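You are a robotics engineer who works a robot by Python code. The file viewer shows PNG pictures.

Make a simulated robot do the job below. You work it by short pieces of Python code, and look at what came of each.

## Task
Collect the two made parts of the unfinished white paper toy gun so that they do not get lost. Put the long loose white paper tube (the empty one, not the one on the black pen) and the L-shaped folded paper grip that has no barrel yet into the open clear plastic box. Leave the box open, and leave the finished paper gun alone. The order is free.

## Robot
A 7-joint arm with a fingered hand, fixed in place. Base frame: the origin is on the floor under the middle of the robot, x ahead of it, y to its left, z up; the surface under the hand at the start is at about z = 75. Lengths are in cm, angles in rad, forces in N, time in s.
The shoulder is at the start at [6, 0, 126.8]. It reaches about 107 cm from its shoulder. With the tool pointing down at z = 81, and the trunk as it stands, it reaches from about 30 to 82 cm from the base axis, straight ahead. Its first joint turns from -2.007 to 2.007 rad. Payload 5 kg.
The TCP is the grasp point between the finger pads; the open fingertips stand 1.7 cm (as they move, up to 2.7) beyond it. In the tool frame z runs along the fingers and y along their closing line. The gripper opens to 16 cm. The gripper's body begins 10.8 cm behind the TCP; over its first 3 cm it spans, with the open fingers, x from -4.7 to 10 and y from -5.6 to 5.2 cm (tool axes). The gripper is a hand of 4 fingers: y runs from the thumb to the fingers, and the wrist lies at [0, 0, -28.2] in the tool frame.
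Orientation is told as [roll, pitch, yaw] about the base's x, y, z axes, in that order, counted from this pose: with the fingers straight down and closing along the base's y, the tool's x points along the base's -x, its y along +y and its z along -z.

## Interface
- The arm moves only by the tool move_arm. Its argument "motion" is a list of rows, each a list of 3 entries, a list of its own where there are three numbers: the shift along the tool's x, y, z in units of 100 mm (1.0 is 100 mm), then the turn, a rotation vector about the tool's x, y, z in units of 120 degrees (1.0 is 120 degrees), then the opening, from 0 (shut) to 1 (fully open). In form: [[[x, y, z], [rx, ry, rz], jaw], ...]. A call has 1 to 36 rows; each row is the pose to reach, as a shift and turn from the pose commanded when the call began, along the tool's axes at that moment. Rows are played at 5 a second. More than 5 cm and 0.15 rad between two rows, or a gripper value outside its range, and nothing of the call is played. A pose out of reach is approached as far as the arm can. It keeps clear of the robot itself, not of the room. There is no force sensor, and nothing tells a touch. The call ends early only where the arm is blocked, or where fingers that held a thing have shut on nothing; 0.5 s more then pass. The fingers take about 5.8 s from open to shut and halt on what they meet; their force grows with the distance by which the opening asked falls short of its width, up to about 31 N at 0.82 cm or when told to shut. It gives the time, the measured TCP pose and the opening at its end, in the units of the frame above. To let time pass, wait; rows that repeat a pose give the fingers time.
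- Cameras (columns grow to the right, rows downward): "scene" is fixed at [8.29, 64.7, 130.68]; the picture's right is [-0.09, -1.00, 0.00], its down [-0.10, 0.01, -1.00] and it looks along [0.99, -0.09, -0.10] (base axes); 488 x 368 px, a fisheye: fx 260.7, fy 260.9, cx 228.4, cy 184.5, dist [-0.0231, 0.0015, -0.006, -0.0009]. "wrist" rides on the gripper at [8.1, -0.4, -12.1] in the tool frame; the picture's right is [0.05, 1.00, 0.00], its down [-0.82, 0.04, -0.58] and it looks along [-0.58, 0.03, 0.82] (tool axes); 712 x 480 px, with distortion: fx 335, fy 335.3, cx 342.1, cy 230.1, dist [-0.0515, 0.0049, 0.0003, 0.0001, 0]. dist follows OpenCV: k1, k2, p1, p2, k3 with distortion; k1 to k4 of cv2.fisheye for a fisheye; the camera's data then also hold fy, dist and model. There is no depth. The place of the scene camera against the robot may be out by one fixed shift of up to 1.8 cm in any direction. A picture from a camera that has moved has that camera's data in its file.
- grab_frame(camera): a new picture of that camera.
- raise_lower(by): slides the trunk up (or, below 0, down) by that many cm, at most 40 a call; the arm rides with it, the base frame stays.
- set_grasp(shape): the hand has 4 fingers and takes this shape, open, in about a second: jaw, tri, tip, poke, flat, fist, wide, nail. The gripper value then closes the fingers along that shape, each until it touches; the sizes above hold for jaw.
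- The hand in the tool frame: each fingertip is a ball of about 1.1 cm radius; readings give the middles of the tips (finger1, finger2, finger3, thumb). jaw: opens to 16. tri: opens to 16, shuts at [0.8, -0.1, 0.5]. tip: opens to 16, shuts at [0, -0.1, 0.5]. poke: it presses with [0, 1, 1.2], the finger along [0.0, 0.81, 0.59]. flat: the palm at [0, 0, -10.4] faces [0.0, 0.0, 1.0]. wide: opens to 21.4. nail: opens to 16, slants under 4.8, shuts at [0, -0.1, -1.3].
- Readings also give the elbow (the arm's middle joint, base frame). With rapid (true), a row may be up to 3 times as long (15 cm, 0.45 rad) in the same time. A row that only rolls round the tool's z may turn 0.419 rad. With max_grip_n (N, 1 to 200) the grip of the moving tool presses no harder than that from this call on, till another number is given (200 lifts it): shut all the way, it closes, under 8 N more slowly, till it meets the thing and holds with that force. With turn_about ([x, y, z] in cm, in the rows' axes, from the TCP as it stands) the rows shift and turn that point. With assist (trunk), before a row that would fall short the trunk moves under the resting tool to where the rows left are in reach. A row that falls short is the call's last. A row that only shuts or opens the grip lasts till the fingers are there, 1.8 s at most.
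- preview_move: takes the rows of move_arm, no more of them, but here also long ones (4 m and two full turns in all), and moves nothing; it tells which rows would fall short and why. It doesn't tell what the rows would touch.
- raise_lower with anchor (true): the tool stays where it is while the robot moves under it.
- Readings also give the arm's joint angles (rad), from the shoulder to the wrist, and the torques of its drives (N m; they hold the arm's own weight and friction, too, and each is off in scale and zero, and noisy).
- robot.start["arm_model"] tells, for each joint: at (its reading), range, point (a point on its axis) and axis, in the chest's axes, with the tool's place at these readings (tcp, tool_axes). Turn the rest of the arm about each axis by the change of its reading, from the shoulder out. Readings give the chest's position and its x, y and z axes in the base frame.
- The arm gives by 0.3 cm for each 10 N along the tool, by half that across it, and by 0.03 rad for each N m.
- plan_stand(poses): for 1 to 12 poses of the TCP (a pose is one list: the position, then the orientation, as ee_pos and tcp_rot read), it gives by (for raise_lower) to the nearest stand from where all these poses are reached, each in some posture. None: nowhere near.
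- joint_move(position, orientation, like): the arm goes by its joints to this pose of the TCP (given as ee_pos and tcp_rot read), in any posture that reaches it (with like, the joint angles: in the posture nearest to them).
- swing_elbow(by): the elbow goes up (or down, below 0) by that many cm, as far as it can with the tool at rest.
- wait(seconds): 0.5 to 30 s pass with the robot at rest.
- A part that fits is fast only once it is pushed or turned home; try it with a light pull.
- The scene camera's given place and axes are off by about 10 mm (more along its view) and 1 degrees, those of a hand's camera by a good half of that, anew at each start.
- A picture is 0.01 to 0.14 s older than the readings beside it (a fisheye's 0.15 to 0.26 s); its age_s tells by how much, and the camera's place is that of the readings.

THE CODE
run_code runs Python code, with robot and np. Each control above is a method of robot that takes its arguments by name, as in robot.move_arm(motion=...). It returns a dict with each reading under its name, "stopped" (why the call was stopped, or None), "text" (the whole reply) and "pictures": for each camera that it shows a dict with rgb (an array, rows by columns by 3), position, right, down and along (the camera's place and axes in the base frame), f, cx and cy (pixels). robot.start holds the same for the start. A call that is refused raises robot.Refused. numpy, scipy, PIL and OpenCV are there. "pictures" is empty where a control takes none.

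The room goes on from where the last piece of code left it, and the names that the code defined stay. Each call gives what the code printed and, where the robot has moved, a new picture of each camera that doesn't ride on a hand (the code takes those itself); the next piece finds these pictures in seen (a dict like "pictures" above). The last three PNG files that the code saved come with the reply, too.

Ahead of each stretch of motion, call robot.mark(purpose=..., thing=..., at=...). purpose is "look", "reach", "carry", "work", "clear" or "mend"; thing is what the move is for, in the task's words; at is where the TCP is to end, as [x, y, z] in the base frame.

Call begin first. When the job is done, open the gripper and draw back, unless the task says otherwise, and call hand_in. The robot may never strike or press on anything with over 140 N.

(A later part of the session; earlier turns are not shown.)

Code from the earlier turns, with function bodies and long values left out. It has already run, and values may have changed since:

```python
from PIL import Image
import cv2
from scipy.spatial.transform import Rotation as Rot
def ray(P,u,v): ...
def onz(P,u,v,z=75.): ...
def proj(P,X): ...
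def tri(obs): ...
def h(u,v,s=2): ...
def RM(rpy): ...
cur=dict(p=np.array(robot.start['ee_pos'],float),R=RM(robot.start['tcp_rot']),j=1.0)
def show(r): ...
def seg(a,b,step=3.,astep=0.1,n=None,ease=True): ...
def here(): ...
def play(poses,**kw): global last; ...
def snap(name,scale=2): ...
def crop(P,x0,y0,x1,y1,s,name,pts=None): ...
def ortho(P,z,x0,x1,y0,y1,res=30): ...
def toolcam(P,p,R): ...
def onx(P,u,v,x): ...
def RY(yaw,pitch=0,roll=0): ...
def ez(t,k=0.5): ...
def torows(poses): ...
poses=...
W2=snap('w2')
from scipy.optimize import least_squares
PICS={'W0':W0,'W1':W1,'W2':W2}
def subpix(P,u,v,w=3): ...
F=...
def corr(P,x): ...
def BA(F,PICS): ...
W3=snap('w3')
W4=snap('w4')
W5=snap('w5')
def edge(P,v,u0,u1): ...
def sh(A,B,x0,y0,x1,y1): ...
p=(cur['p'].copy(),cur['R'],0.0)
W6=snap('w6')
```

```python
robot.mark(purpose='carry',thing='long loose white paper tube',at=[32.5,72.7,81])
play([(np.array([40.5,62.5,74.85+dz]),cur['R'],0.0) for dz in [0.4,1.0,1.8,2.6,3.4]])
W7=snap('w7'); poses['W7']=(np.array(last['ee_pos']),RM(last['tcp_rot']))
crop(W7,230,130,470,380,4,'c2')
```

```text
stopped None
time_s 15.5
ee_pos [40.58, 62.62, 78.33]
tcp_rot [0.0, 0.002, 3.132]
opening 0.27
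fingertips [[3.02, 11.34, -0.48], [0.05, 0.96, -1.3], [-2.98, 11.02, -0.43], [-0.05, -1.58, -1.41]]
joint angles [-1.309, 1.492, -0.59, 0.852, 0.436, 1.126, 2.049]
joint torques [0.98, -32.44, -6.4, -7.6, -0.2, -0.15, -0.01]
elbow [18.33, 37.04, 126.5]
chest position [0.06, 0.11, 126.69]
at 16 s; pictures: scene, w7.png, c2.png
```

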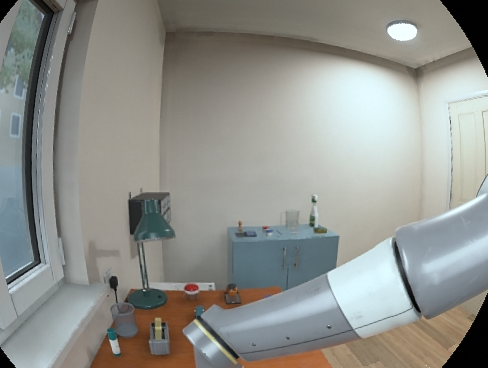

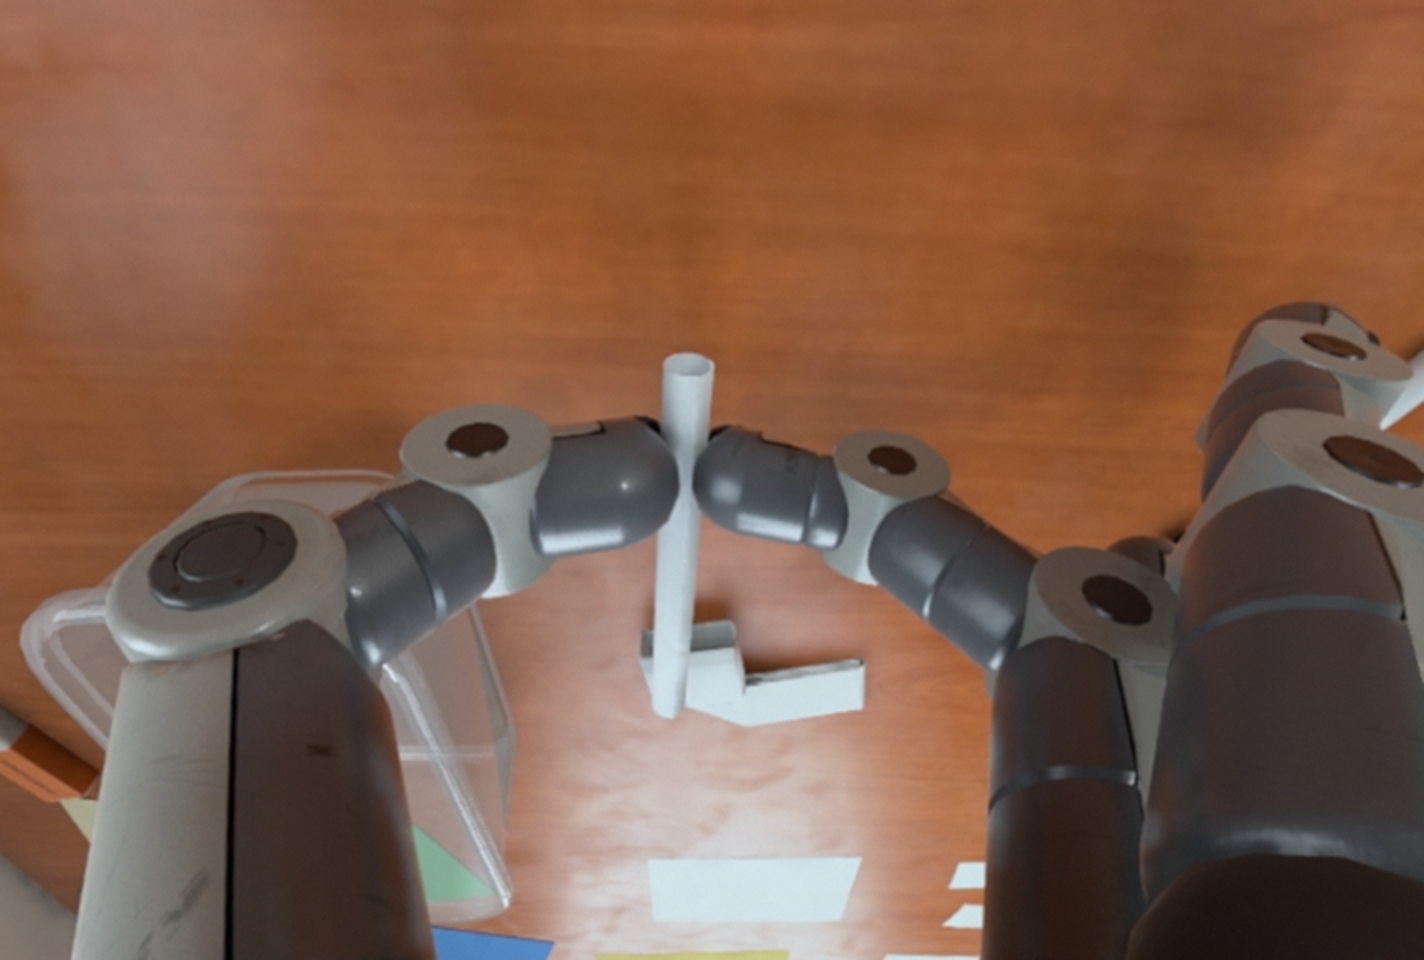

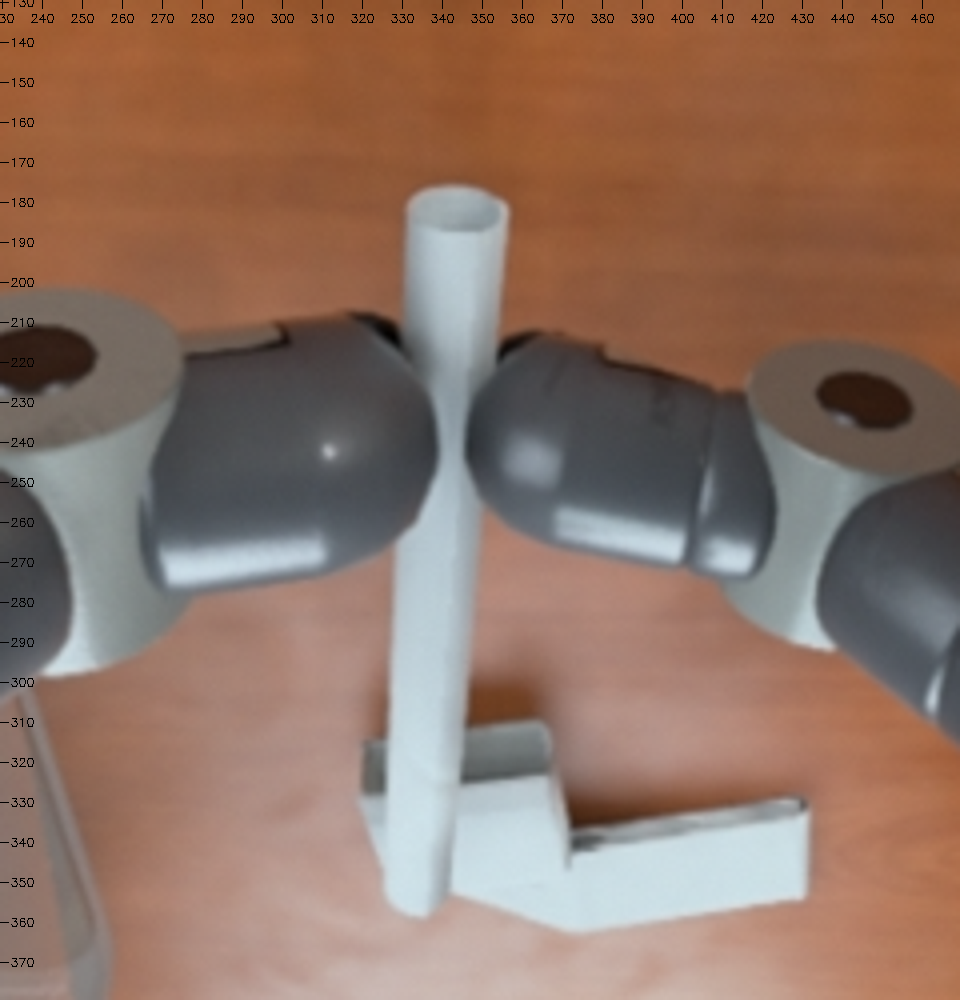

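```python
def BA(F,PICS,zt=75.0,verbose=True):
    names=list(F);vn=list(PICS)
    X0=[tri([(PICS[k],*uv) for k,uv in F[n].items()])[0] for n in names]
    nv=len(vn)
    def res(x):
        C={k:corr(PICS[k],x[:6]+x[7+6*i:13+6*i]) for i,k in enumerate(vn)}
        r=list(x[:3]/0.4)+list(x[3:6]/0.009)+[(x[6]-zt)/0.08]
        for i in range(nv): r+=list(x[7+6*i:10+6*i]/0.06)+list(x[10+6*i:13+6*i]/0.0015)
        X=x[7+6*nv:].reshape(-1,3)
        for n,p in zip(names,X):
            for k,uv in F[n].items(): r+=list((proj(C[k],p)[0]-uv)/0.7)
            if n.startswith('T_'): r.append((p[2]-x[6])/0.03)
        return np.array(r)
    s=least_squares(res,np.r_[np.zeros(6),75,np.zeros(6*nv),np.ravel(X0)],loss='soft_l1')
    print('cost',s.cost,'t',s.x[:3],'r deg',np.degrees(s.x[3:6]),'table',s.x[6])
    X=dict(zip(names,s.x[7+6*nv:].reshape(-1,3)))
    C={k:corr(PICS[k],s.x[:6]+s.x[7+6*i:13+6*i]) for i,k in enumerate(vn)}
    for n in names: print(n,X[n])
    return s.x[:6],X,C
PICS['W3']=W3
F['tubeB']['W3']=(352.3,175.3);F['T_w1']['W3']=h(873,916);F['T_w2']['W3']=h(646,918);F['a']['W3']=h(879,777);F['d']['W3']=h(654,784);F['e']['W3']=h(636,733)
cx_,X,C=BA(F,PICS)
def sdrr(P,b):
    c,s=np.cos(b[2]),np.sin(b[2]);d=np.atleast_2d(P)[:,:2]-b[:2]
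    q=np.abs(np.stack([d@[c,s],d@[-s,c]],1))-[b[3]-b[5],b[4]-b[5]]
    return np.linalg.norm(np.maximum(q,0),axis=1)+np.minimum(q.max(1),0)-b[5]
outer={'W1':[(450,104.6),(475,104.3),(496,111),(503,126),(500.5,155),(497,180),(493.5,205),(419,112.5),(409,135),(407.3,170),(405.7,215),(410,251),(430,260),(460,259)],
       'W0':[(626,1),(617,27),(607,55),(599,75),(590,86.5),(570,91),(550,91.3),(531,87),(525.5,75),(531,45),(538,15)],
       'W2':[h(167,470),h(180,438),h(215,422),h(300,423),h(535,735),h(520,757),h(470,762),h(400,760),h(517,660)]}
def rs(b): return np.concatenate([sdrr(np.array([onz(C[k],u,v,b[6]) for u,v in pts]),b) for k,pts in outer.items()])
s=least_squares(rs,[29.7,72.6,0.07,8,4.6,2.3,81.5],loss='soft_l1',f_scale=0.1);RIM=s.x
print('rim',RIM,np.degrees(RIM[2]),rs(RIM))
print('inner rim',sdrr(np.array([onz(C['W1'],u,v,RIM[6]) for u,v in [(460,110.7),(496.5,130),(491.5,175),(417,135),(415,170)]]),RIM))
print('floor edge',sdrr(np.array([onz(C['W1'],u,v,75.2) for u,v in [(450,117.5),(450,114.5),(467.5,135),(471,135),(463,180),(466.5,180),(430,230),(430,234)]]),RIM))
print('floor edge W0',sdrr(np.array([onz(C['W0'],u,v,75.2) for u,v in [(540,71),(540,74),(575,22),(578,22),(519,35),(522,35)]]),RIM))
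T7=toolcam(corr(W7,cx_),*poses['W7']);print(T7['position'])
for x in [1.0,1.2,1.4]:
    print(x,'thumb DIP',onx(T7,*h(477,440),x),onx(T7,*h(401,455),x),'PIP',onx(T7,*h(222,560),x),onx(T7,*h(106,605),x),'f2 DIP',onx(T7,*h(892,460),x),onx(T7,*h(949,475),x),'PIP',onx(T7,*h(1117,599),x),'idle',onx(T7,*h(1334,346),x+3),onx(T7,*h(1375,460),x+3))
print('tips',onx(T7,342.5,241,0))
for z in [-0.4,0]: print('tube',onz(T7,343.7,181.3,z),onz(T7,333.5,353,z))
```

```text
cost 8.840091704532847 t [-0.22 -0.2   0.42] r deg [-0.49 -0.06 -0.23] table 75.01647360318056
tubeA [32.04 62.59 75.38]
tubeB [42.72 62.52 75.25]
f [31.5  60.82 76.16]
e [30.81 63.86 76.14]
a [27.04 55.57 75.25]
b [26.37 59.92 75.67]
c [28.07 62.38 75.96]
d [27.94 63.22 76.11]
g [28.92 60.19 75.74]
i [29.65 56.05 75.27]
pentip [33.36 48.67 75.4 ]
penend [45.29 41.71 75.4 ]
pw1 [35.96 47.12 75.37]
pw2 [42.96 43.1  75.37]
T_w1 [14.24 52.9  75.02]
T_w2 [13.68 63.43 75.01]
T_w3 [13.6  47.81 75.02]
T_g1 [18.61 75.17 75.02]
T_green [75.72 57.06 75.02]
gunA [57.29 67.02 75.14]
rim [29.89 72.52  0.08  8.17  4.64  2.68 80.78] 4.779928200266799 [-0.03 -0.05 -0.05 -0.03  0.02 -0.01 -0.04  0.01  0.02  0.06  0.06 -0.11
 -0.02 -0.01 -0.   -0.01 -0.03 -0.06  0.08 -0.16 -0.13 -0.14 -0.03  0.11
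  0.12  0.12  0.17  0.21  0.11 -0.25  0.11  0.11  0.   -0.32]
inner rim [-0.61 -0.68 -0.66 -0.76 -0.71]
floor edge [-1.49 -1.17 -1.44 -1.03 -1.48 -1.06 -1.41 -0.87]
floor edge W0 [-1.42 -1.04 -1.67 -1.28 -0.83 -1.21]
[  8.1   -0.61 -11.58]
1.0 thumb DIP [ 1.   -4.1  -1.37] [ 1.   -5.31 -1.95] PIP [ 1.   -7.   -4.73] [ 1.   -8.1  -5.68] f2 DIP [ 1.    3.65 -1.39] [ 1.    4.62 -1.79] PIP [ 1.    6.29 -4.77] idle [ 4.   10.52 -1.72] [ 4.    8.13 -5.2 ]
1.2 thumb DIP [ 1.2  -4.   -1.66] [ 1.2  -5.18 -2.22] PIP [ 1.2  -6.82 -4.92] [ 1.2  -7.88 -5.85] f2 DIP [ 1.2   3.53 -1.68] [ 1.2   4.47 -2.06] PIP [ 1.2   6.09 -4.96] idle [ 4.2   9.98 -2.21] [ 4.2   7.7  -5.51]
1.4 thumb DIP [ 1.4  -3.9  -1.95] [ 1.4  -5.05 -2.49] PIP [ 1.4  -6.64 -5.11] [ 1.4  -7.67 -6.01] f2 DIP [ 1.4   3.41 -1.97] [ 1.4   4.33 -2.34] PIP [ 1.4   5.9  -5.15] idle [ 4.4   9.43 -2.69] [ 4.4   7.28 -5.82]
tips [ 0.   -0.18 -1.07]
tube [ 2.29 -0.27 -0.4 ] [-8.51 -0.22 -0.4 ]
tube [ 2.08 -0.26  0.  ] [-9.1  -0.21  0.  ]
at 16 s; pictures: none, as the robot has not moved
```

```python
from scipy.interpolate import PchipInterpolator
ZR=81.15
def boxdist(P):
    P=np.atleast_2d(P); s=sdrr(P,RIM); z=P[:,2]
    q=np.stack([s,z],1)
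    def sg(a,b):
        a=np.array(a);b=np.array(b);t=np.clip((q-a)@(b-a)/((b-a)@(b-a)),0,1);return np.linalg.norm(q-a-t[:,None]*(b-a),axis=1)
    return np.minimum(sg([-1.0,75],[-0.6,ZR-0.1]),sg([-0.6,ZR-0.1],[-0.1,ZR-0.1]))-0.1
def handpts(op,shut=True):
    e=(op-0.27)/2;S=[]
    def cap(a,b,r,n=7):
        for t in np.linspace(0,1,n): S.append([*(np.array(a)*(1-t)+np.array(b)*t),r])
    def disc(c,r,w):
        for x in [-w,0,w]:
            for q in np.linspace(0,2*np.pi,16,endpoint=False): S.append([c[0]+x,c[1]+r*np.cos(q),c[2]+r*np.sin(q),0])
    t=[0,-1.55-e,-1.3];d=[0,-4.0-e,-1.8];p=[0,-6.7-.65*e,-5.2];m=[0,-4,-11]
    cap(t,d,1.25);cap(d,p,1.25);cap(p,m,1.35);disc(d,1.3,1.3);disc(p,1.45,1.4)
    t=[0,1.0+e,-1.25];d=[0,3.6+e,-1.6];p=[0,6.1+.65*e,-5.1];m=[0,3.8,-11]
    cap(t,d,1.1);cap(d,p,1.1);cap(p,m,1.2);disc(d,1.1,1.1);disc(p,1.25,1.2)
    for x in [-3,3]:
        t,d,p=([x,11.2,-0.45],[x,10.1,-2.3],[x,7.8,-5.6]) if shut else ([x,12.4,-1.4],[x,10.9,-3.2],[x,8.2,-6.2])
        cap(t,d,1.15);cap(d,p,1.3);cap(p,[x,3.8,-11],1.4)
    S.append([8.5,-0.4,-13,3.2]);S.append([0,0,-14,5.7])
    return np.array(S)
def clear(p,R,S):
    W=np.array(p)+S[:,:3]@R.T
    return (boxdist(W)-S[:,3]).min(),(W[:,2]-S[:,3]).min()
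TUBE=np.array([[x,-0.25,-0.35,0.5] for x in np.linspace(-8.3,2.1,20)])
def spline(W,ts,n,k=0.5):
    f=PchipInterpolator(ts,np.array(W,float)); out=[]
    for i in range(1,n+1):
        w=f(ez(i/n,k)*ts[-1]); out.append((w[:3],RY(w[3],w[4],w[5]),w[6]))
    return out
path=spline([[40.5,62.5,78.25,-180.5,0,0,0],[40.2,62.8,83,-180,3,0,0],[36,67.3,86.7,-177.5,15,0,0],[32.3,70.1,86,-175.2,29,0,0],[31.2,70.15,82.4,-175.2,47,0,0]],[0,1,2.2,3.3,4.6],20)
for p,R,j in path: print(p,np.array(clear(p,R,handpts(0.3))),np.array(clear(p,R,TUBE)))
print(p+TUBE[[0,-1],:3]@R.T,clear(p,R,handpts(2.5,False)))
print(robot.preview_move(motion=torows(path))['text'])
```

```text
[40.49 62.51 78.97] [ 2.07 78.26] [ 4.99 78.8 ]
[40.47 62.53 79.82] [ 2.24 79.1 ] [ 4.77 79.62]
[40.42 62.58 80.77] [ 2.37 80.02] [ 4.65 80.49]
[40.34 62.66 81.76] [ 2.7  80.98] [ 4.65 81.37]
[40.23 62.77 82.75] [ 3.21 81.91] [ 4.75 82.21]
[39.94 63.09 83.74] [ 3.67 82.83] [ 4.77 83.  ]
[39.13 64.01 84.84] [ 4.2  83.81] [ 4.43 83.76]
[37.97 65.3  85.86] [ 4.99 84.66] [ 3.99 84.34]
[36.72 66.62 86.55] [ 5.43 85.17] [ 3.6  84.55]
[35.64 67.61 86.69] [ 5.55 85.14] [ 3.08 84.22]
[34.51 68.58 86.59] [ 5.54 84.86] [ 2.49 83.63]
[33.42 69.45 86.4 ] [ 5.3  84.48] [ 1.99 82.94]
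[32.59 70.   86.15] [ 5.02 84.04] [ 1.68 82.2 ]
[32.15 70.11 85.86] [ 4.71 83.58] [ 1.32 81.45]
[31.83 70.12 85.4 ] [ 4.21 82.95] [ 1.14 80.56]
[31.57 70.14 84.81] [ 3.59 82.21] [ 1.11 79.58]
[31.39 70.14 84.16] [ 2.9  81.42] [ 1.07 78.58]
[31.27 70.15 83.51] [ 2.22 80.65] [ 1.02 77.63]
[31.22 70.15 82.91] [ 1.58 79.95] [ 0.97 76.78]
[31.2  70.15 82.4 ] [ 1.05 79.36] [ 0.92 76.07]
[[25.28 69.9  76.57]
 [32.35 70.5  84.17]] (np.float64(1.0028901368170118), np.float64(80.01073659922999))
would fall short: row 19, 20 (row 19: the arm would meet the robot's body; short by 0.5 cm and 0.035 rad; another posture of the arm reaches the last pose; with assist the robot looks for a place from which the rows are in reach)
fingertips at the last pose, as now bent (base frame): [[33.9, 59.1, 84.9], [30.5, 69.1, 83.2], [29.9, 58.9, 80.4], [30.1, 71.7, 83.3]]
at 16 s; pictures: scene
```

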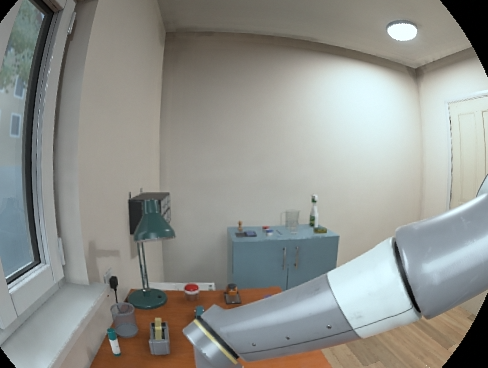

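```python
path=spline([[40.5,62.5,78.25,-180.5,0,0,0],[40.2,62.8,82.5,-180,3,0,0],[36.2,67.3,85.8,-177.5,13,0,0],[32.7,70.1,85.2,-175.2,25,0,0],[31.7,70.2,81.9,-175.2,41,0,0]],[0,1,2.2,3.3,4.6],19)
for p,R,j in path[5:]: print(p,np.array(clear(p,R,handpts(0.3))),np.array(clear(p,R,TUBE)))
print(p+TUBE[[0,-1],:3]@R.T,clear(p,R,handpts(2.5,False)))
print(robot.preview_move(motion=torows(path))['text'])
```

```text
[39.75 63.32 83.47] [ 3.27 82.53] [ 4.42 82.66]
[38.79 64.46 84.5 ] [ 3.74 83.44] [ 3.83 83.36]
[37.56 65.87 85.36] [ 4.42 84.16] [ 3.25 83.82]
[36.37 67.14 85.79] [ 4.66 84.43] [ 2.77 83.83]
[35.3  68.12 85.76] [ 4.66 84.24] [ 2.23 83.38]
[34.17 69.1  85.62] [ 4.56 83.93] [ 1.73 82.79]
[33.22 69.83 85.41] [ 4.32 83.55] [ 1.48 82.12]
[32.66 70.1  85.17] [ 4.07 83.14] [ 1.28 81.43]
[32.34 70.14 84.79] [ 3.66 82.6 ] [ 1.12 80.63]
[32.08 70.17 84.24] [ 3.09 81.91] [ 1.1 79.7]
[31.89 70.18 83.62] [ 2.44 81.15] [ 1.07 78.72]
[31.77 70.19 82.98] [ 1.78 80.39] [ 1.03 77.77]
[31.72 70.2  82.4 ] [ 1.16 79.7 ] [ 0.98 76.92]
[31.7 70.2 81.9] [ 0.64 79.12] [ 0.94 76.22]
[[25.21 69.91 76.72]
 [33.03 70.56 83.54]] (np.float64(0.5936974350501367), np.float64(79.83841632534038))
every row is in reach
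fingertips at the last pose, as now bent (base frame): [[34.7, 59.2, 84.2], [31.1, 69.2, 82.8], [30.2, 59.0, 80.2], [30.8, 71.8, 82.9]]
at 16 s; pictures: scene
```

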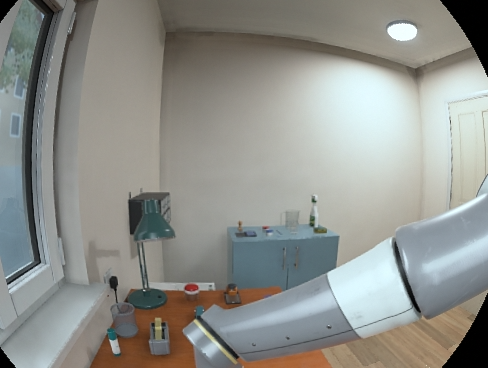

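```python
robot.mark(purpose='carry',thing='long loose white paper tube',at=[31.7,70.2,81.9])
play(path)
W8=snap('w8'); poses['W8']=(np.array(last['ee_pos']),RM(last['tcp_rot']))
def rimpts(off,z):
    c,s=np.cos(RIM[2]),np.sin(RIM[2]);out=[]
    for k,(sx,sy) in enumerate([(1,1),(-1,1),(-1,-1),(1,-1)]):
        for q in np.linspace(k*np.pi/2,(k+1)*np.pi/2,8):
            a=sx*(RIM[3]-RIM[5])+(RIM[5]+off)*np.cos(q);b=sy*(RIM[4]-RIM[5])+(RIM[5]+off)*np.sin(q)
            out.append([RIM[0]+c*a-s*b,RIM[1]+s*a+c*b,z])
    return np.array(out)
def over(P,name):
    a=np.array(Image.fromarray(P['rgb']).resize((1424,960),Image.LANCZOS));Q=corr(P,cx_)
    for pts,col in [(rimpts(0,RIM[6]),(0,255,0)),(rimpts(-1.0,75.2),(0,0,255))]:
        cv2.polylines(a,[(2*proj(Q,pts)+.5).round().astype(np.int32)],True,col,1)
    Image.fromarray(a).save(name+'.png')
over(W8,'w8')
```

```text
stopped None
time_s 20.3
ee_pos [31.73, 70.35, 81.79]
tcp_rot [0.0, 0.72, -3.055]
opening 0.27
fingertips [[3.02, 11.34, -0.48], [0.05, 0.97, -1.22], [-2.98, 11.02, -0.43], [-0.05, -1.58, -1.41]]
joint angles [-1.854, 1.606, -0.885, 0.951, 0.038, 0.862, 2.871]
joint torques [1.8, -31.18, -11.31, -2.94, -0.77, -0.54, -0.05]
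elbow [-1.65, 37.89, 123.16]
chest position [-0.05, 0.04, 126.65]
at 20 s; pictures: scene, w8.png
```

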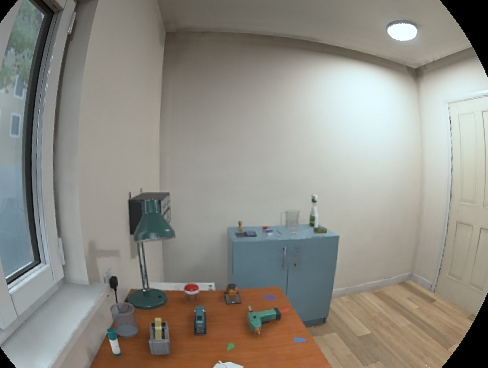

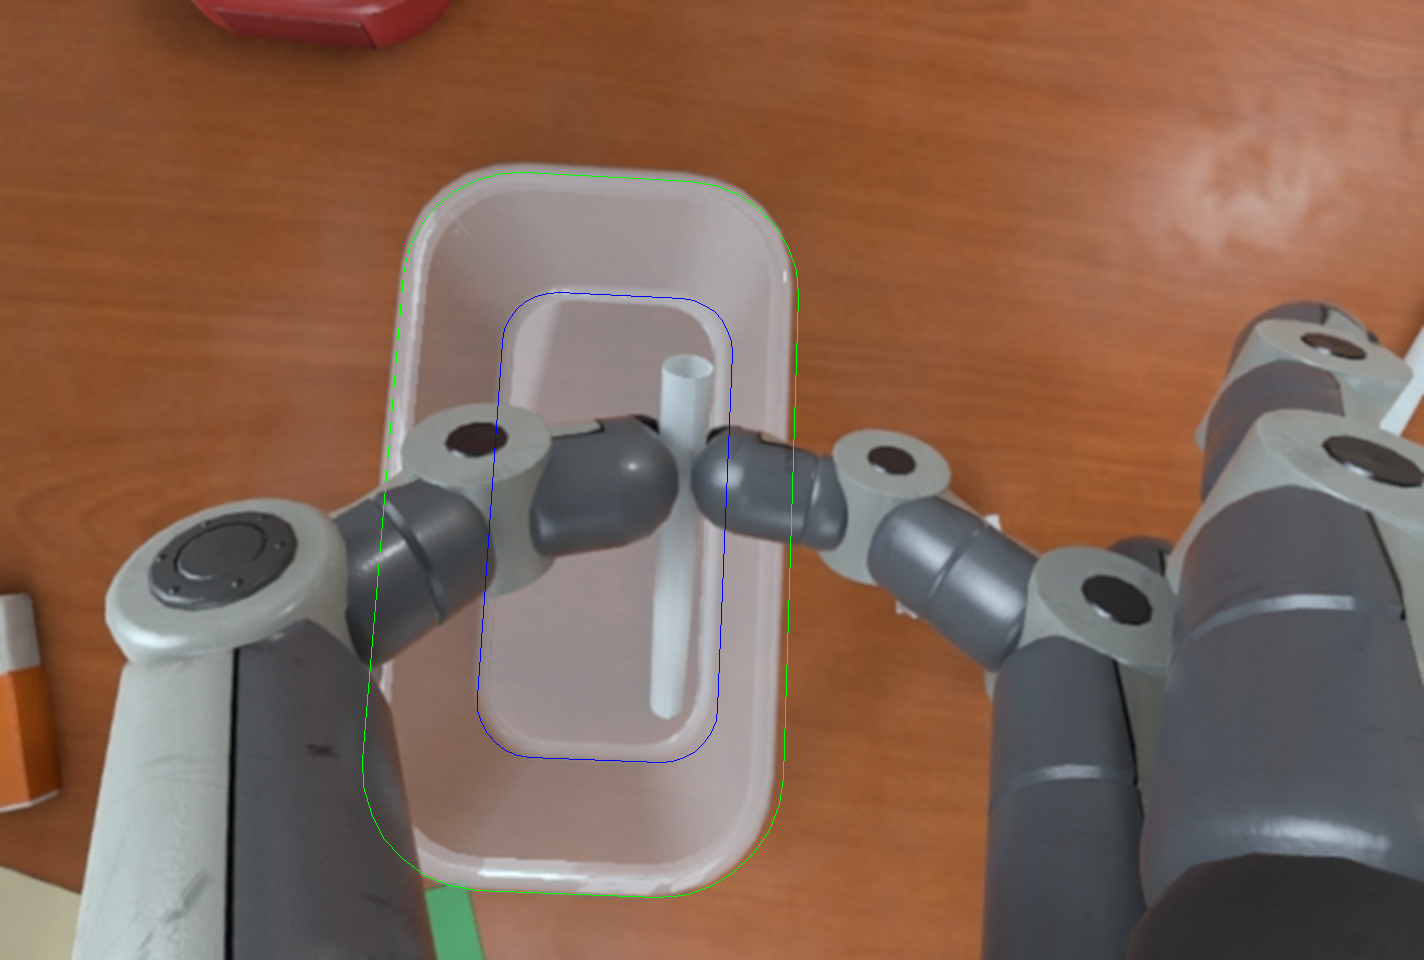

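```python
robot.mark(purpose='clear',thing='long loose white paper tube',at=[31.7,70.2,81.9])
play([(cur['p'].copy(),cur['R'],0.14)])
W9=snap('w9'); poses['W9']=(np.array(last['ee_pos']),RM(last['tcp_rot'])); over(W9,'w9')
crop(W5,305,345,455,420,9,'c1')
```

```text
stopped None
time_s 21.7
ee_pos [31.74, 70.34, 81.81]
tcp_rot [0.0, 0.72, -3.055]
opening 2.22
fingertips [[3.01, 12.42, -1.47], [0.04, 2.05, -1.22], [-3.04, 12.42, -1.4], [0.0, -2.45, -1.39]]
joint angles [-1.854, 1.606, -0.887, 0.951, 0.038, 0.862, 2.871]
joint torques [1.57, -30.96, -10.5, -1.64, -0.68, -0.57, -0.33]
elbow [-1.65, 37.89, 123.16]
chest position [-0.06, 0.04, 126.65]
at 22 s; pictures: scene, w9.png, c1.png
```

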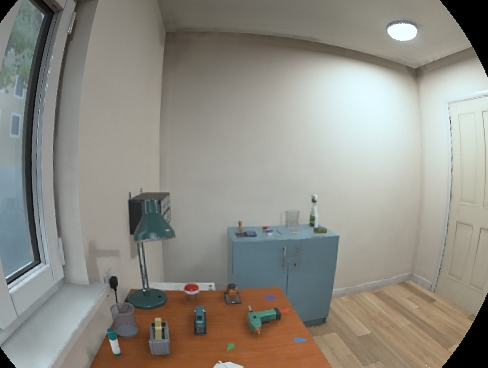

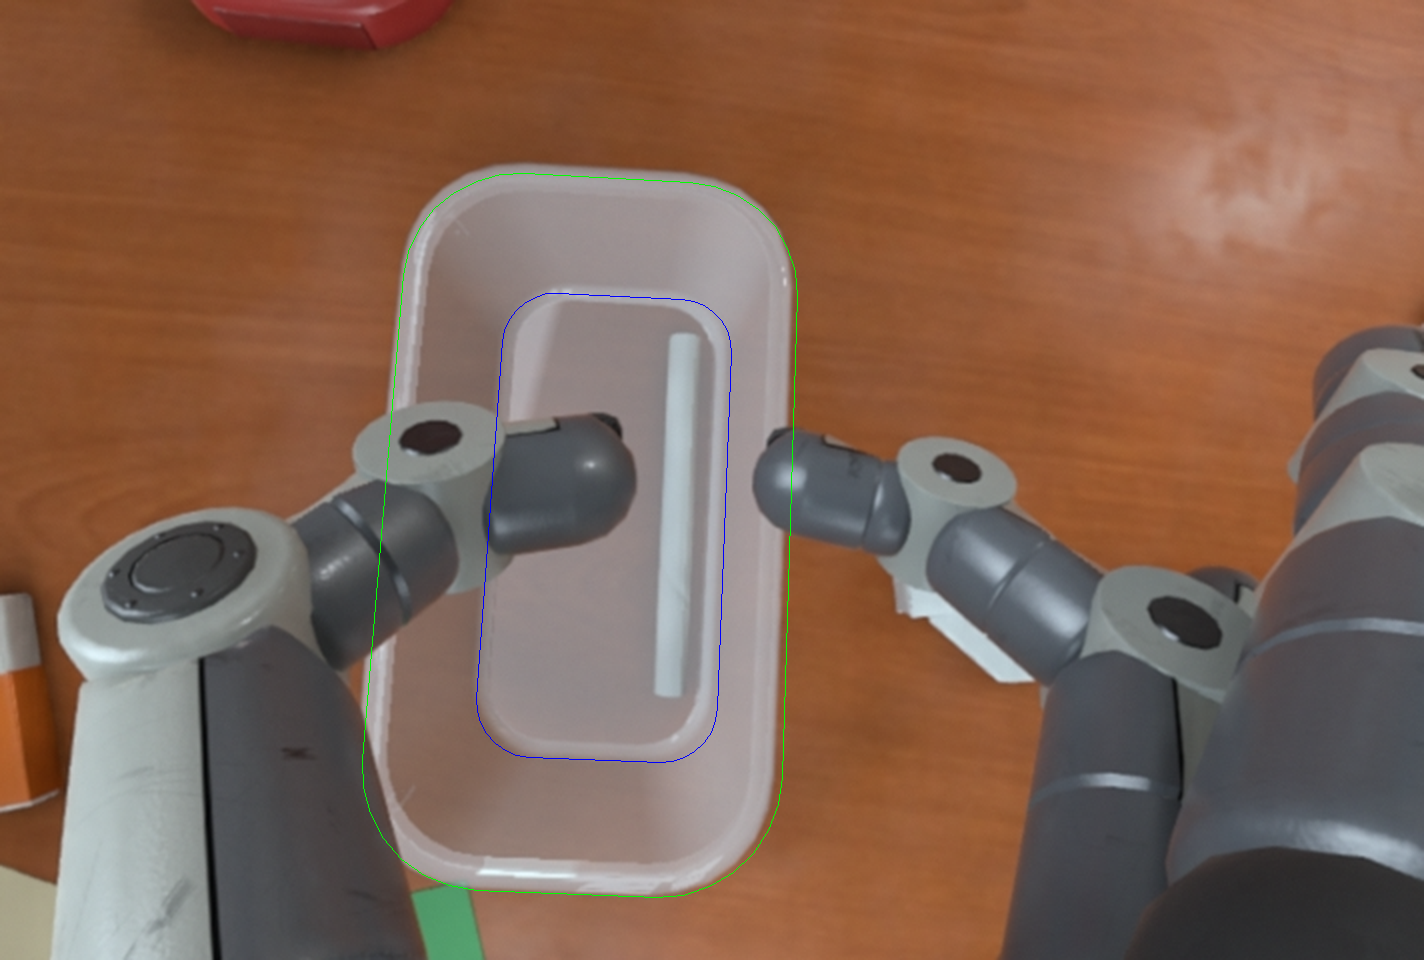

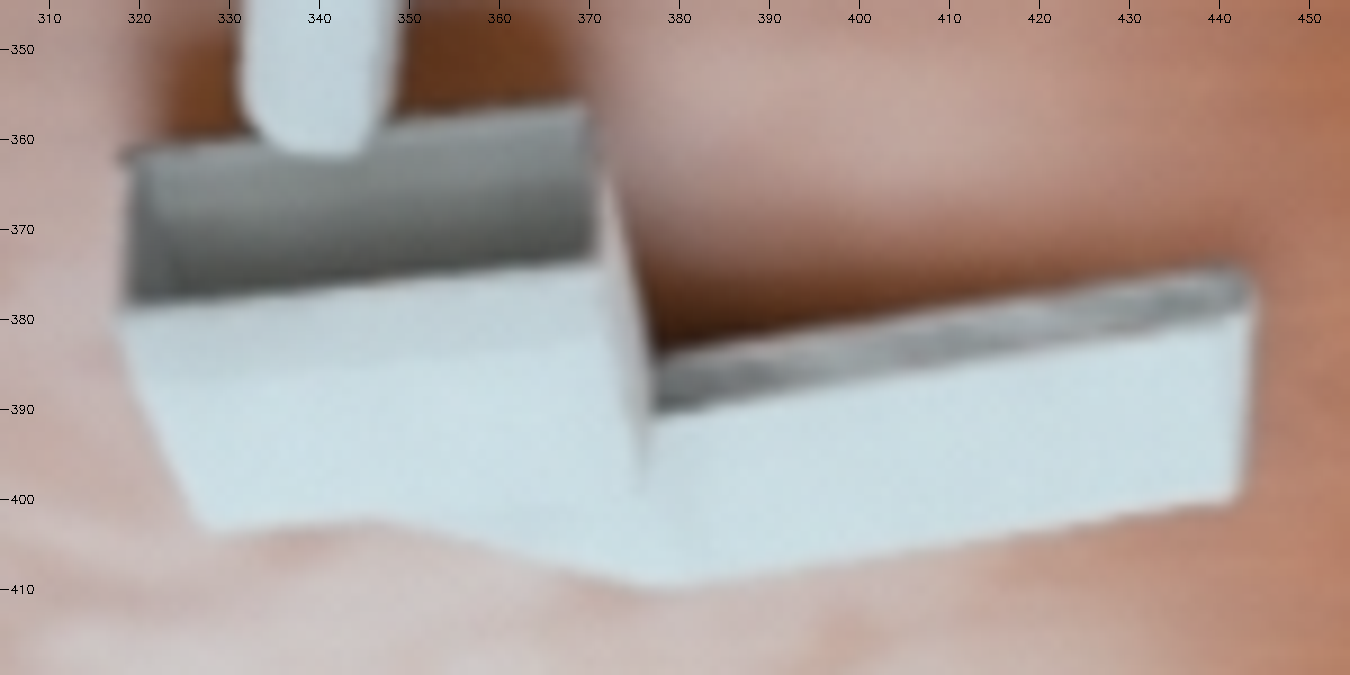

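```python
from scipy.optimize import minimize
C['W9']=corr(W9,cx_)
crop(W9,170,70,410,270,5,'c1');crop(W9,170,260,410,460,5,'c2')
outer['W9']=[h(*q) for q in [(520,163),(600,165),(680,169),(765,208),(799,290),(795,400),(786,640),(782,770),(745,862),(660,895),(560,893),(470,888),(388,400),(402,270),(436,194)]]
s=least_squares(rs,RIM,loss='soft_l1',f_scale=0.1);RIM=s.x
print('rim',RIM,np.degrees(RIM[2]),rs(RIM))
print('tube',onz(C['W9'],*h(685,334),75.7),onz(C['W9'],*h(668,696),75.7))
top={'a':75.42,'b':75.78,'c':76.0,'d':76.15,'e':76.15,'f':76.17,'g':75.8,'i':75.42}
bot={'a':75.0,'b':75.35,'c':75.1,'d':75.0,'e':75.0,'f':75.0,'g':75.35,'i':75.0}
ks='abcdefgi';GW=[]
for k,k2 in zip(ks,ks[1:]+'a'):
    for t in [0,.33,.67]:
        for zz in (top,bot): GW.append([*(X[k][:2]*(1-t)+X[k2][:2]*t),zz[k]*(1-t)+zz[k2]*t])
GW=np.array(GW)
Rg=RY(-80.6);pg=np.array([27.91,58.47,74.85])+0.2*Rg[:,1]
GR=np.c_[(GW-pg)@Rg+[0,0,0.15],np.zeros(len(GW))];com=(np.array([28.7,60.3,75.55])-pg)@Rg
HA=np.vstack([handpts(2.2),handpts(3.3,False)])
def RT(yaw,a,b): return RY(yaw)@Rot.from_rotvec(np.radians([a,b,0])).as_matrix()
def opt(y0,tmax,mh=0.45,mg=0.35,t0=(0,0)):
    def pose(x): return x[:3],RT(x[3]*10,x[4]*10,x[5]*10)
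    def con(x):
        p,R=pose(x);W=p+HA[:,:3]@R.T;G=p+GR[:,:3]@R.T
        sg=-sdrr(G,RIM)-(0.7+0.4*np.clip((ZR-G[:,2])/6,0,1))
        return np.r_[boxdist(W)-HA[:,3]-mh,(W[:,2]-HA[:,3]).min()-76.5,sg-mg,G[:,2].min()-76.0,(tmax/10)**2-x[4]**2-x[5]**2]
    def f(x):
        p,R=pose(x);return (p+R@com)[2]+0.02*(x[4]**2+x[5]**2)
    x=np.array([RIM[0],RIM[1],83,y0/10,t0[0]/10,t0[1]/10])
    for it in range(22):
        x=minimize(f,x,constraints=[dict(type='ineq',fun=con)],bounds=[(v-0.3,v+0.3) for v in x],method='SLSQP',options=dict(maxiter=8)).x
    p,R=pose(x);print(y0,tmax,x*[1,1,1,10,10,10],'com',round((p+R@com)[2],2),'low',round((p+GR[:,:3]@R.T)[:,2].min(),2),'viol',round(con(x).min(),2))
    return x
for y0 in [-170,-140,-115,-90,30,65]:
    opt(y0,1);opt(y0,35)
```

```text
rim [29.96 72.52  0.08  8.21  4.64  2.67 80.81] 4.76449935511686 [-0.   -0.02 -0.03 -0.03  0.01 -0.02 -0.04  0.04  0.02  0.07  0.06 -0.18
 -0.14 -0.13 -0.02 -0.02 -0.04 -0.1  -0.02 -0.27 -0.24 -0.22 -0.04  0.12
  0.14  0.06  0.08  0.12  0.02 -0.25  0.09  0.08 -0.02 -0.31  0.12  0.17
  0.18  0.03  0.03  0.   -0.03 -0.02  0.01 -0.03  0.   -0.02  0.06  0.03
  0.14]
tube [35.93 70.88 75.7 ] [25.01 69.98 75.7 ]
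-170 1 [  29.96   72.49   81.1  -132.83    0.23   -0.97] com 81.77 low 81.01 viol -0.0
-170 35 [  30.38   73.16   81.19 -128.91    7.92  -34.09] com 80.71 low 78.02 viol -0.0
-140 1 [  29.96   72.49   81.1  -132.83    0.23   -0.97] com 81.77 low 81.01 viol -0.0
-140 35 [  30.05   73.14   81.19 -128.91    7.92  -34.09] com 80.71 low 78.02 viol -0.0
-115 1 [  30.01   71.86   80.62 -104.79   -0.77   -0.63] com 81.31 low 80.57 viol -0.0
-115 35 [  30.27   71.6    79.08 -102.36   -1.45  -26.95] com 78.97 low 76.97 viol -0.0
-90 1 [  30.54   71.9    80.62 -104.79   -0.77   -0.63] com 81.31 low 80.57 viol -0.0
-90 35 [  30.27   71.6    79.08 -102.36   -1.45  -26.95] com 78.97 low 76.97 viol -0.0
30 1 [29.96 72.54 81.1  47.16  0.23 -0.97] com 81.77 low 81.01 viol -0.0
30 35 [ 29.55  71.87  81.19  51.09   7.92 -34.09] com 80.71 low 78.02 viol -0.0
65 1 [29.9  73.18 80.62 75.21 -0.77 -0.63] com 81.31 low 80.57 viol -0.0
65 35 [ 29.65  73.43  79.08  77.64  -1.45 -26.95] com 78.97 low 76.97 viol -0.0
at 22 s; pictures: c1.png, c2.png
```

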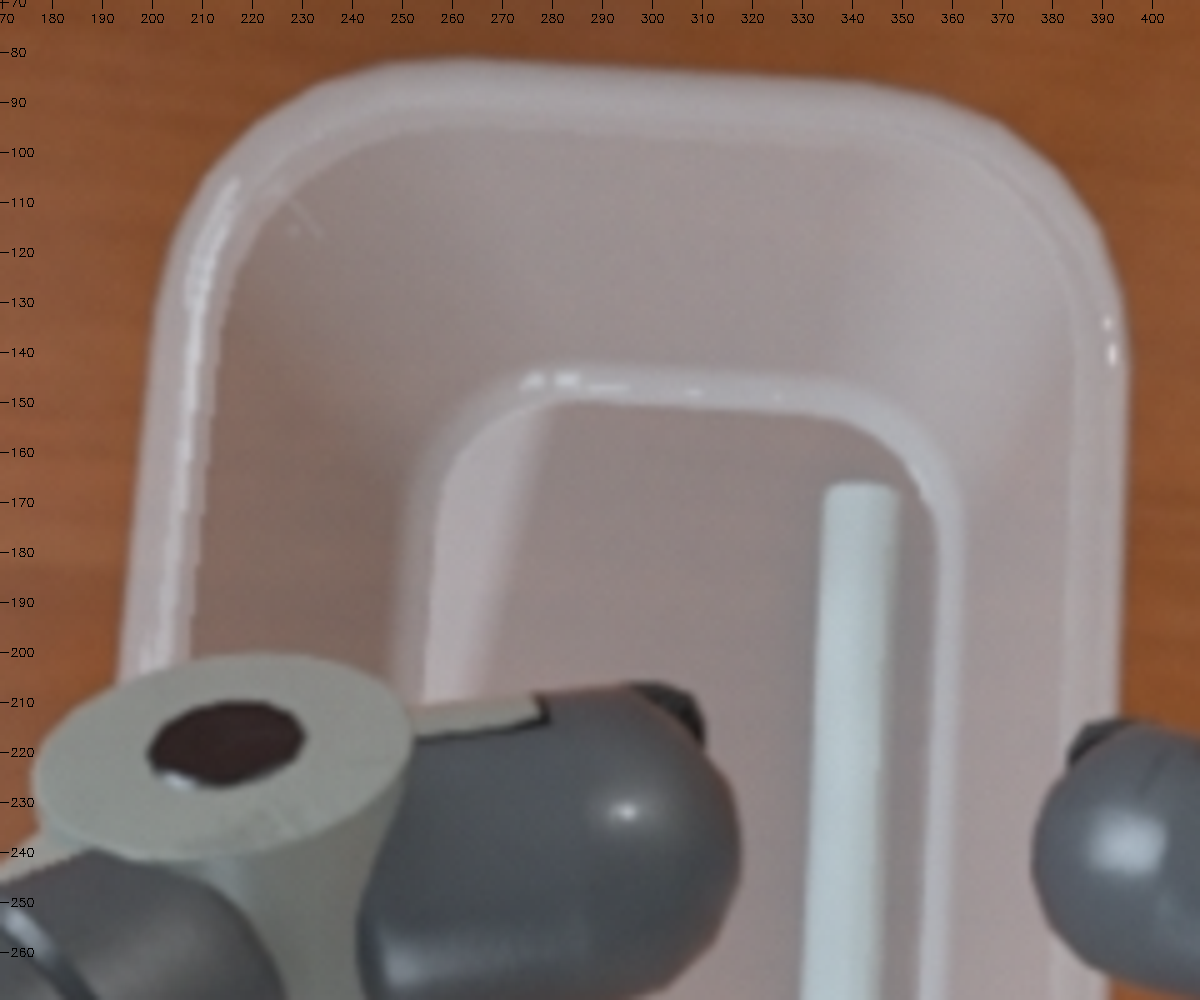

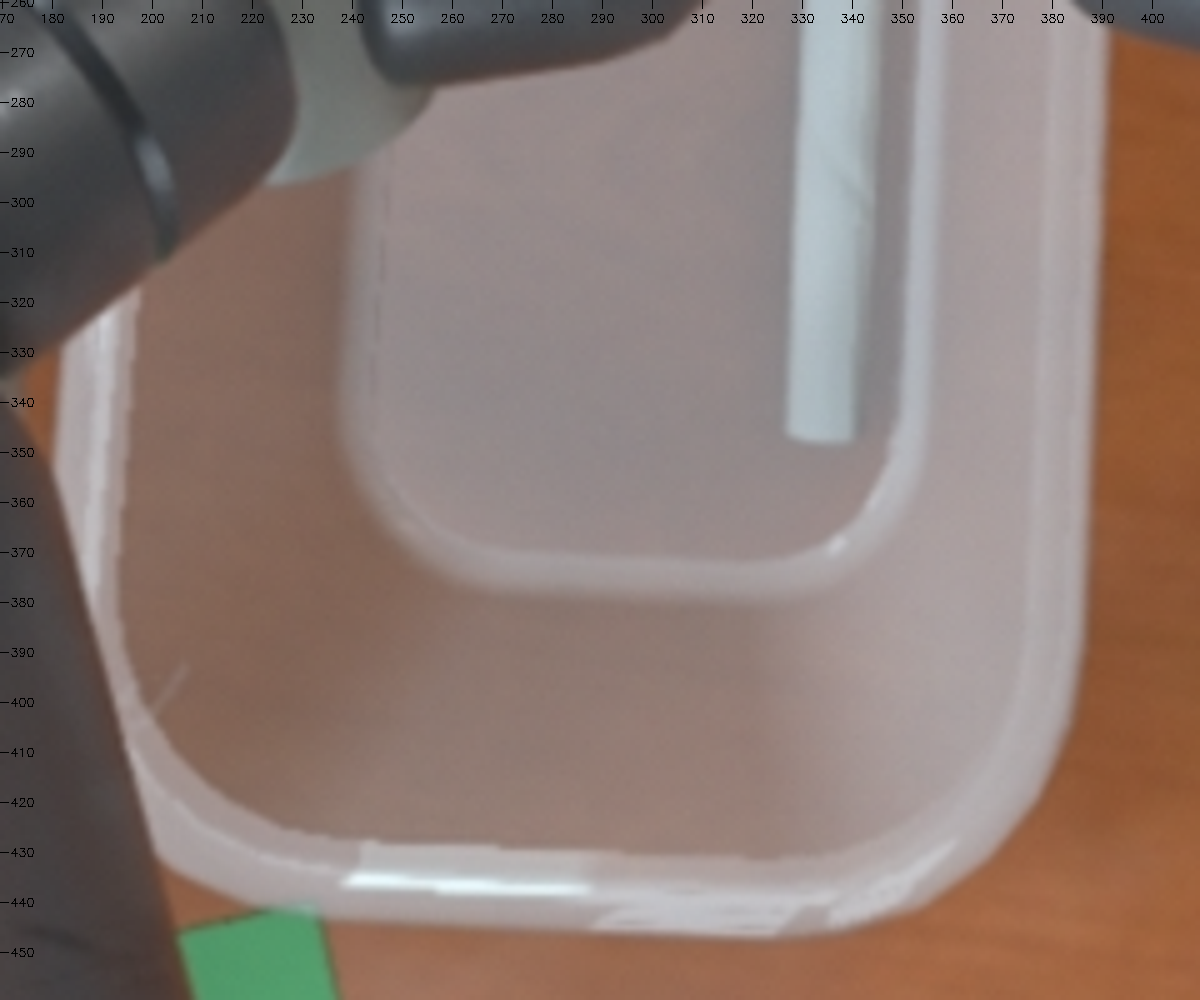

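```python
xa=opt(-103,40,t0=(0,28)); xb=opt(-103,40,0.35,0.25,t0=(0,28)); xc=opt(77,40,0.45,0.35,t0=(0,-28))
```

```text
-103 40 [ 29.85  71.78  79.14 -88.99   3.87  22.28] com 80.36 low 78.05 viol -0.0
-103 40 [  30.27   71.85   79.25 -103.8    -5.58   -2.14] com 79.97 low 79.13 viol -0.0
77 40 [ 29.65  73.43  79.08  77.64  -1.45 -26.95] com 78.97 low 76.97 viol -0.0
at 22 s; pictures: none, as the robot has not moved
```

```python
print(pg)
path=spline([[31.7,70.2,81.9,-175.2,41,0,0.14],[31.3,69.3,85,-168,31,0,0.2],[29.5,62.5,85.5,-122,9,0,0.24],[pg[0],pg[1]+0.2,82,-88,0,0,0.24],[pg[0],pg[1],78.5,-80.6,0,0,0.24]],[0,0.9,2.9,4.4,5.3],21,0.4)
pp=[here()]+path
print(max(Rot.from_matrix(a[1].T@b[1]).magnitude() for a,b in zip(pp,pp[1:])))
for p,R,j in path: print(p,np.array(clear(p,R,handpts(j*16,False))))
print(clear(pg,Rg,handpts(3.8,False)))
print(robot.preview_move(motion=torows(path+[(pg,Rg,0.24),(pg+[0,0,9],RY(-70),0.24),(np.array([29,66,86.]),RT(0,0,-12),0.24),(xc[:3]+[0,0,6],RT(77.6,-1.5,-27),0.24),(xc[:3],RT(77.6,-1.5,-27),0.24)]))['text'])
```

```text
[28.11 58.5  74.85]
0.15113272194579455
[31.65 70.13 82.65] [ 1.37 80.69]
[31.57 69.98 83.51] [ 2.27 81.67]
[31.47 69.74 84.33] [ 3.16 82.63]
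[31.35 69.43 84.91] [ 3.85 83.35]
[31.2  69.01 85.08] [ 4.17 83.69]
[31.   68.32 85.2 ] [ 4.57 83.99]
[30.76 67.38 85.3 ] [ 4.35 84.29]
[30.49 66.26 85.38] [ 4.23 84.57]
[30.19 65.05 85.44] [ 4.31 84.83]
[29.89 63.86 85.48] [ 4.61 85.05]
[29.59 62.8  85.5 ] [ 5.08 85.22]
[29.29 61.88 85.4 ] [ 5.26 85.25]
[28.94 60.92 84.92] [ 5.62 84.91]
[28.59 60.01 84.2 ] [ 6.29 84.24]
[28.3  59.29 83.35] [ 7.1 83.4]
[28.14 58.83 82.49] [ 7.14 82.54]
[28.11 58.67 81.71] [ 6.32 81.76]
[28.11 58.59 80.89] [ 5.63 80.94]
[28.11 58.54 80.04] [ 5.   80.09]
[28.11 58.51 79.23] [ 4.55 79.28]
[28.11 58.5  78.5 ] [ 4.3  78.55]
(np.float64(3.5509599745871947), np.float64(74.89999999999999))
every row is in reach
fingertips at the last pose, as now bent (base frame): [[16.9, 72.8, 79.2], [27.6, 73.4, 80.1], [18.1, 78.0, 81.9], [32.0, 72.4, 80.2]]
at 22 s; pictures: scene
```

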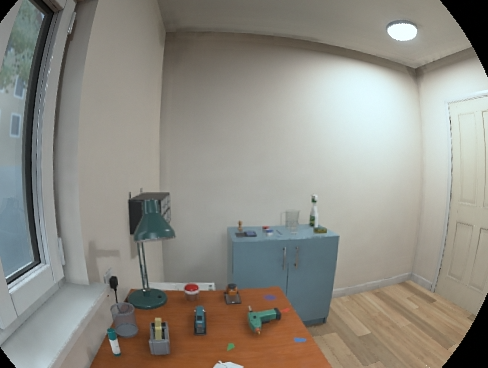

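```python
path=spline([[31.7,70.2,81.9,-175.2,41,0,0.14],[31.3,69.3,85,-168,31,0,0.2],[29.5,62.5,85.5,-122,9,0,0.24],[pg[0],pg[1]+0.1,82,-88,0,0,0.24],[pg[0]-0.05,pg[1]-0.1,78.5,-80.6,0,0,0.24]],[0,0.9,2.9,4.4,5.3],22,0.4)
robot.mark(purpose='reach',thing='L-shaped folded paper grip',at=[28.1,58.5,74.9])
play(path)
W10=snap('w10'); poses['W10']=(np.array(last['ee_pos']),RM(last['tcp_rot']))
Q=corr(W10,cx_)
crop(W10,230,40,490,280,4,'c2',proj(Q,[X[k] for k in ks]))
```

```text
stopped None
time_s 26.5
ee_pos [28.24, 58.6, 78.42]
tcp_rot [0.006, 0.003, -1.408]
opening 3.73
fingertips [[3.01, 12.45, -1.53], [0.01, 3.04, -1.2], [-3.0, 12.54, -1.54], [-0.08, -3.21, -1.43]]
joint angles [-1.161, 1.197, 0.073, 1.361, -0.304, 0.677, 0.958]
joint torques [1.1, -31.26, -0.41, -5.07, -0.09, -0.36, -0.06]
elbow [20.74, 34.16, 137.26]
chest position [-0.05, 0.02, 126.65]
at 26 s; pictures: scene, w10.png, c2.png
```

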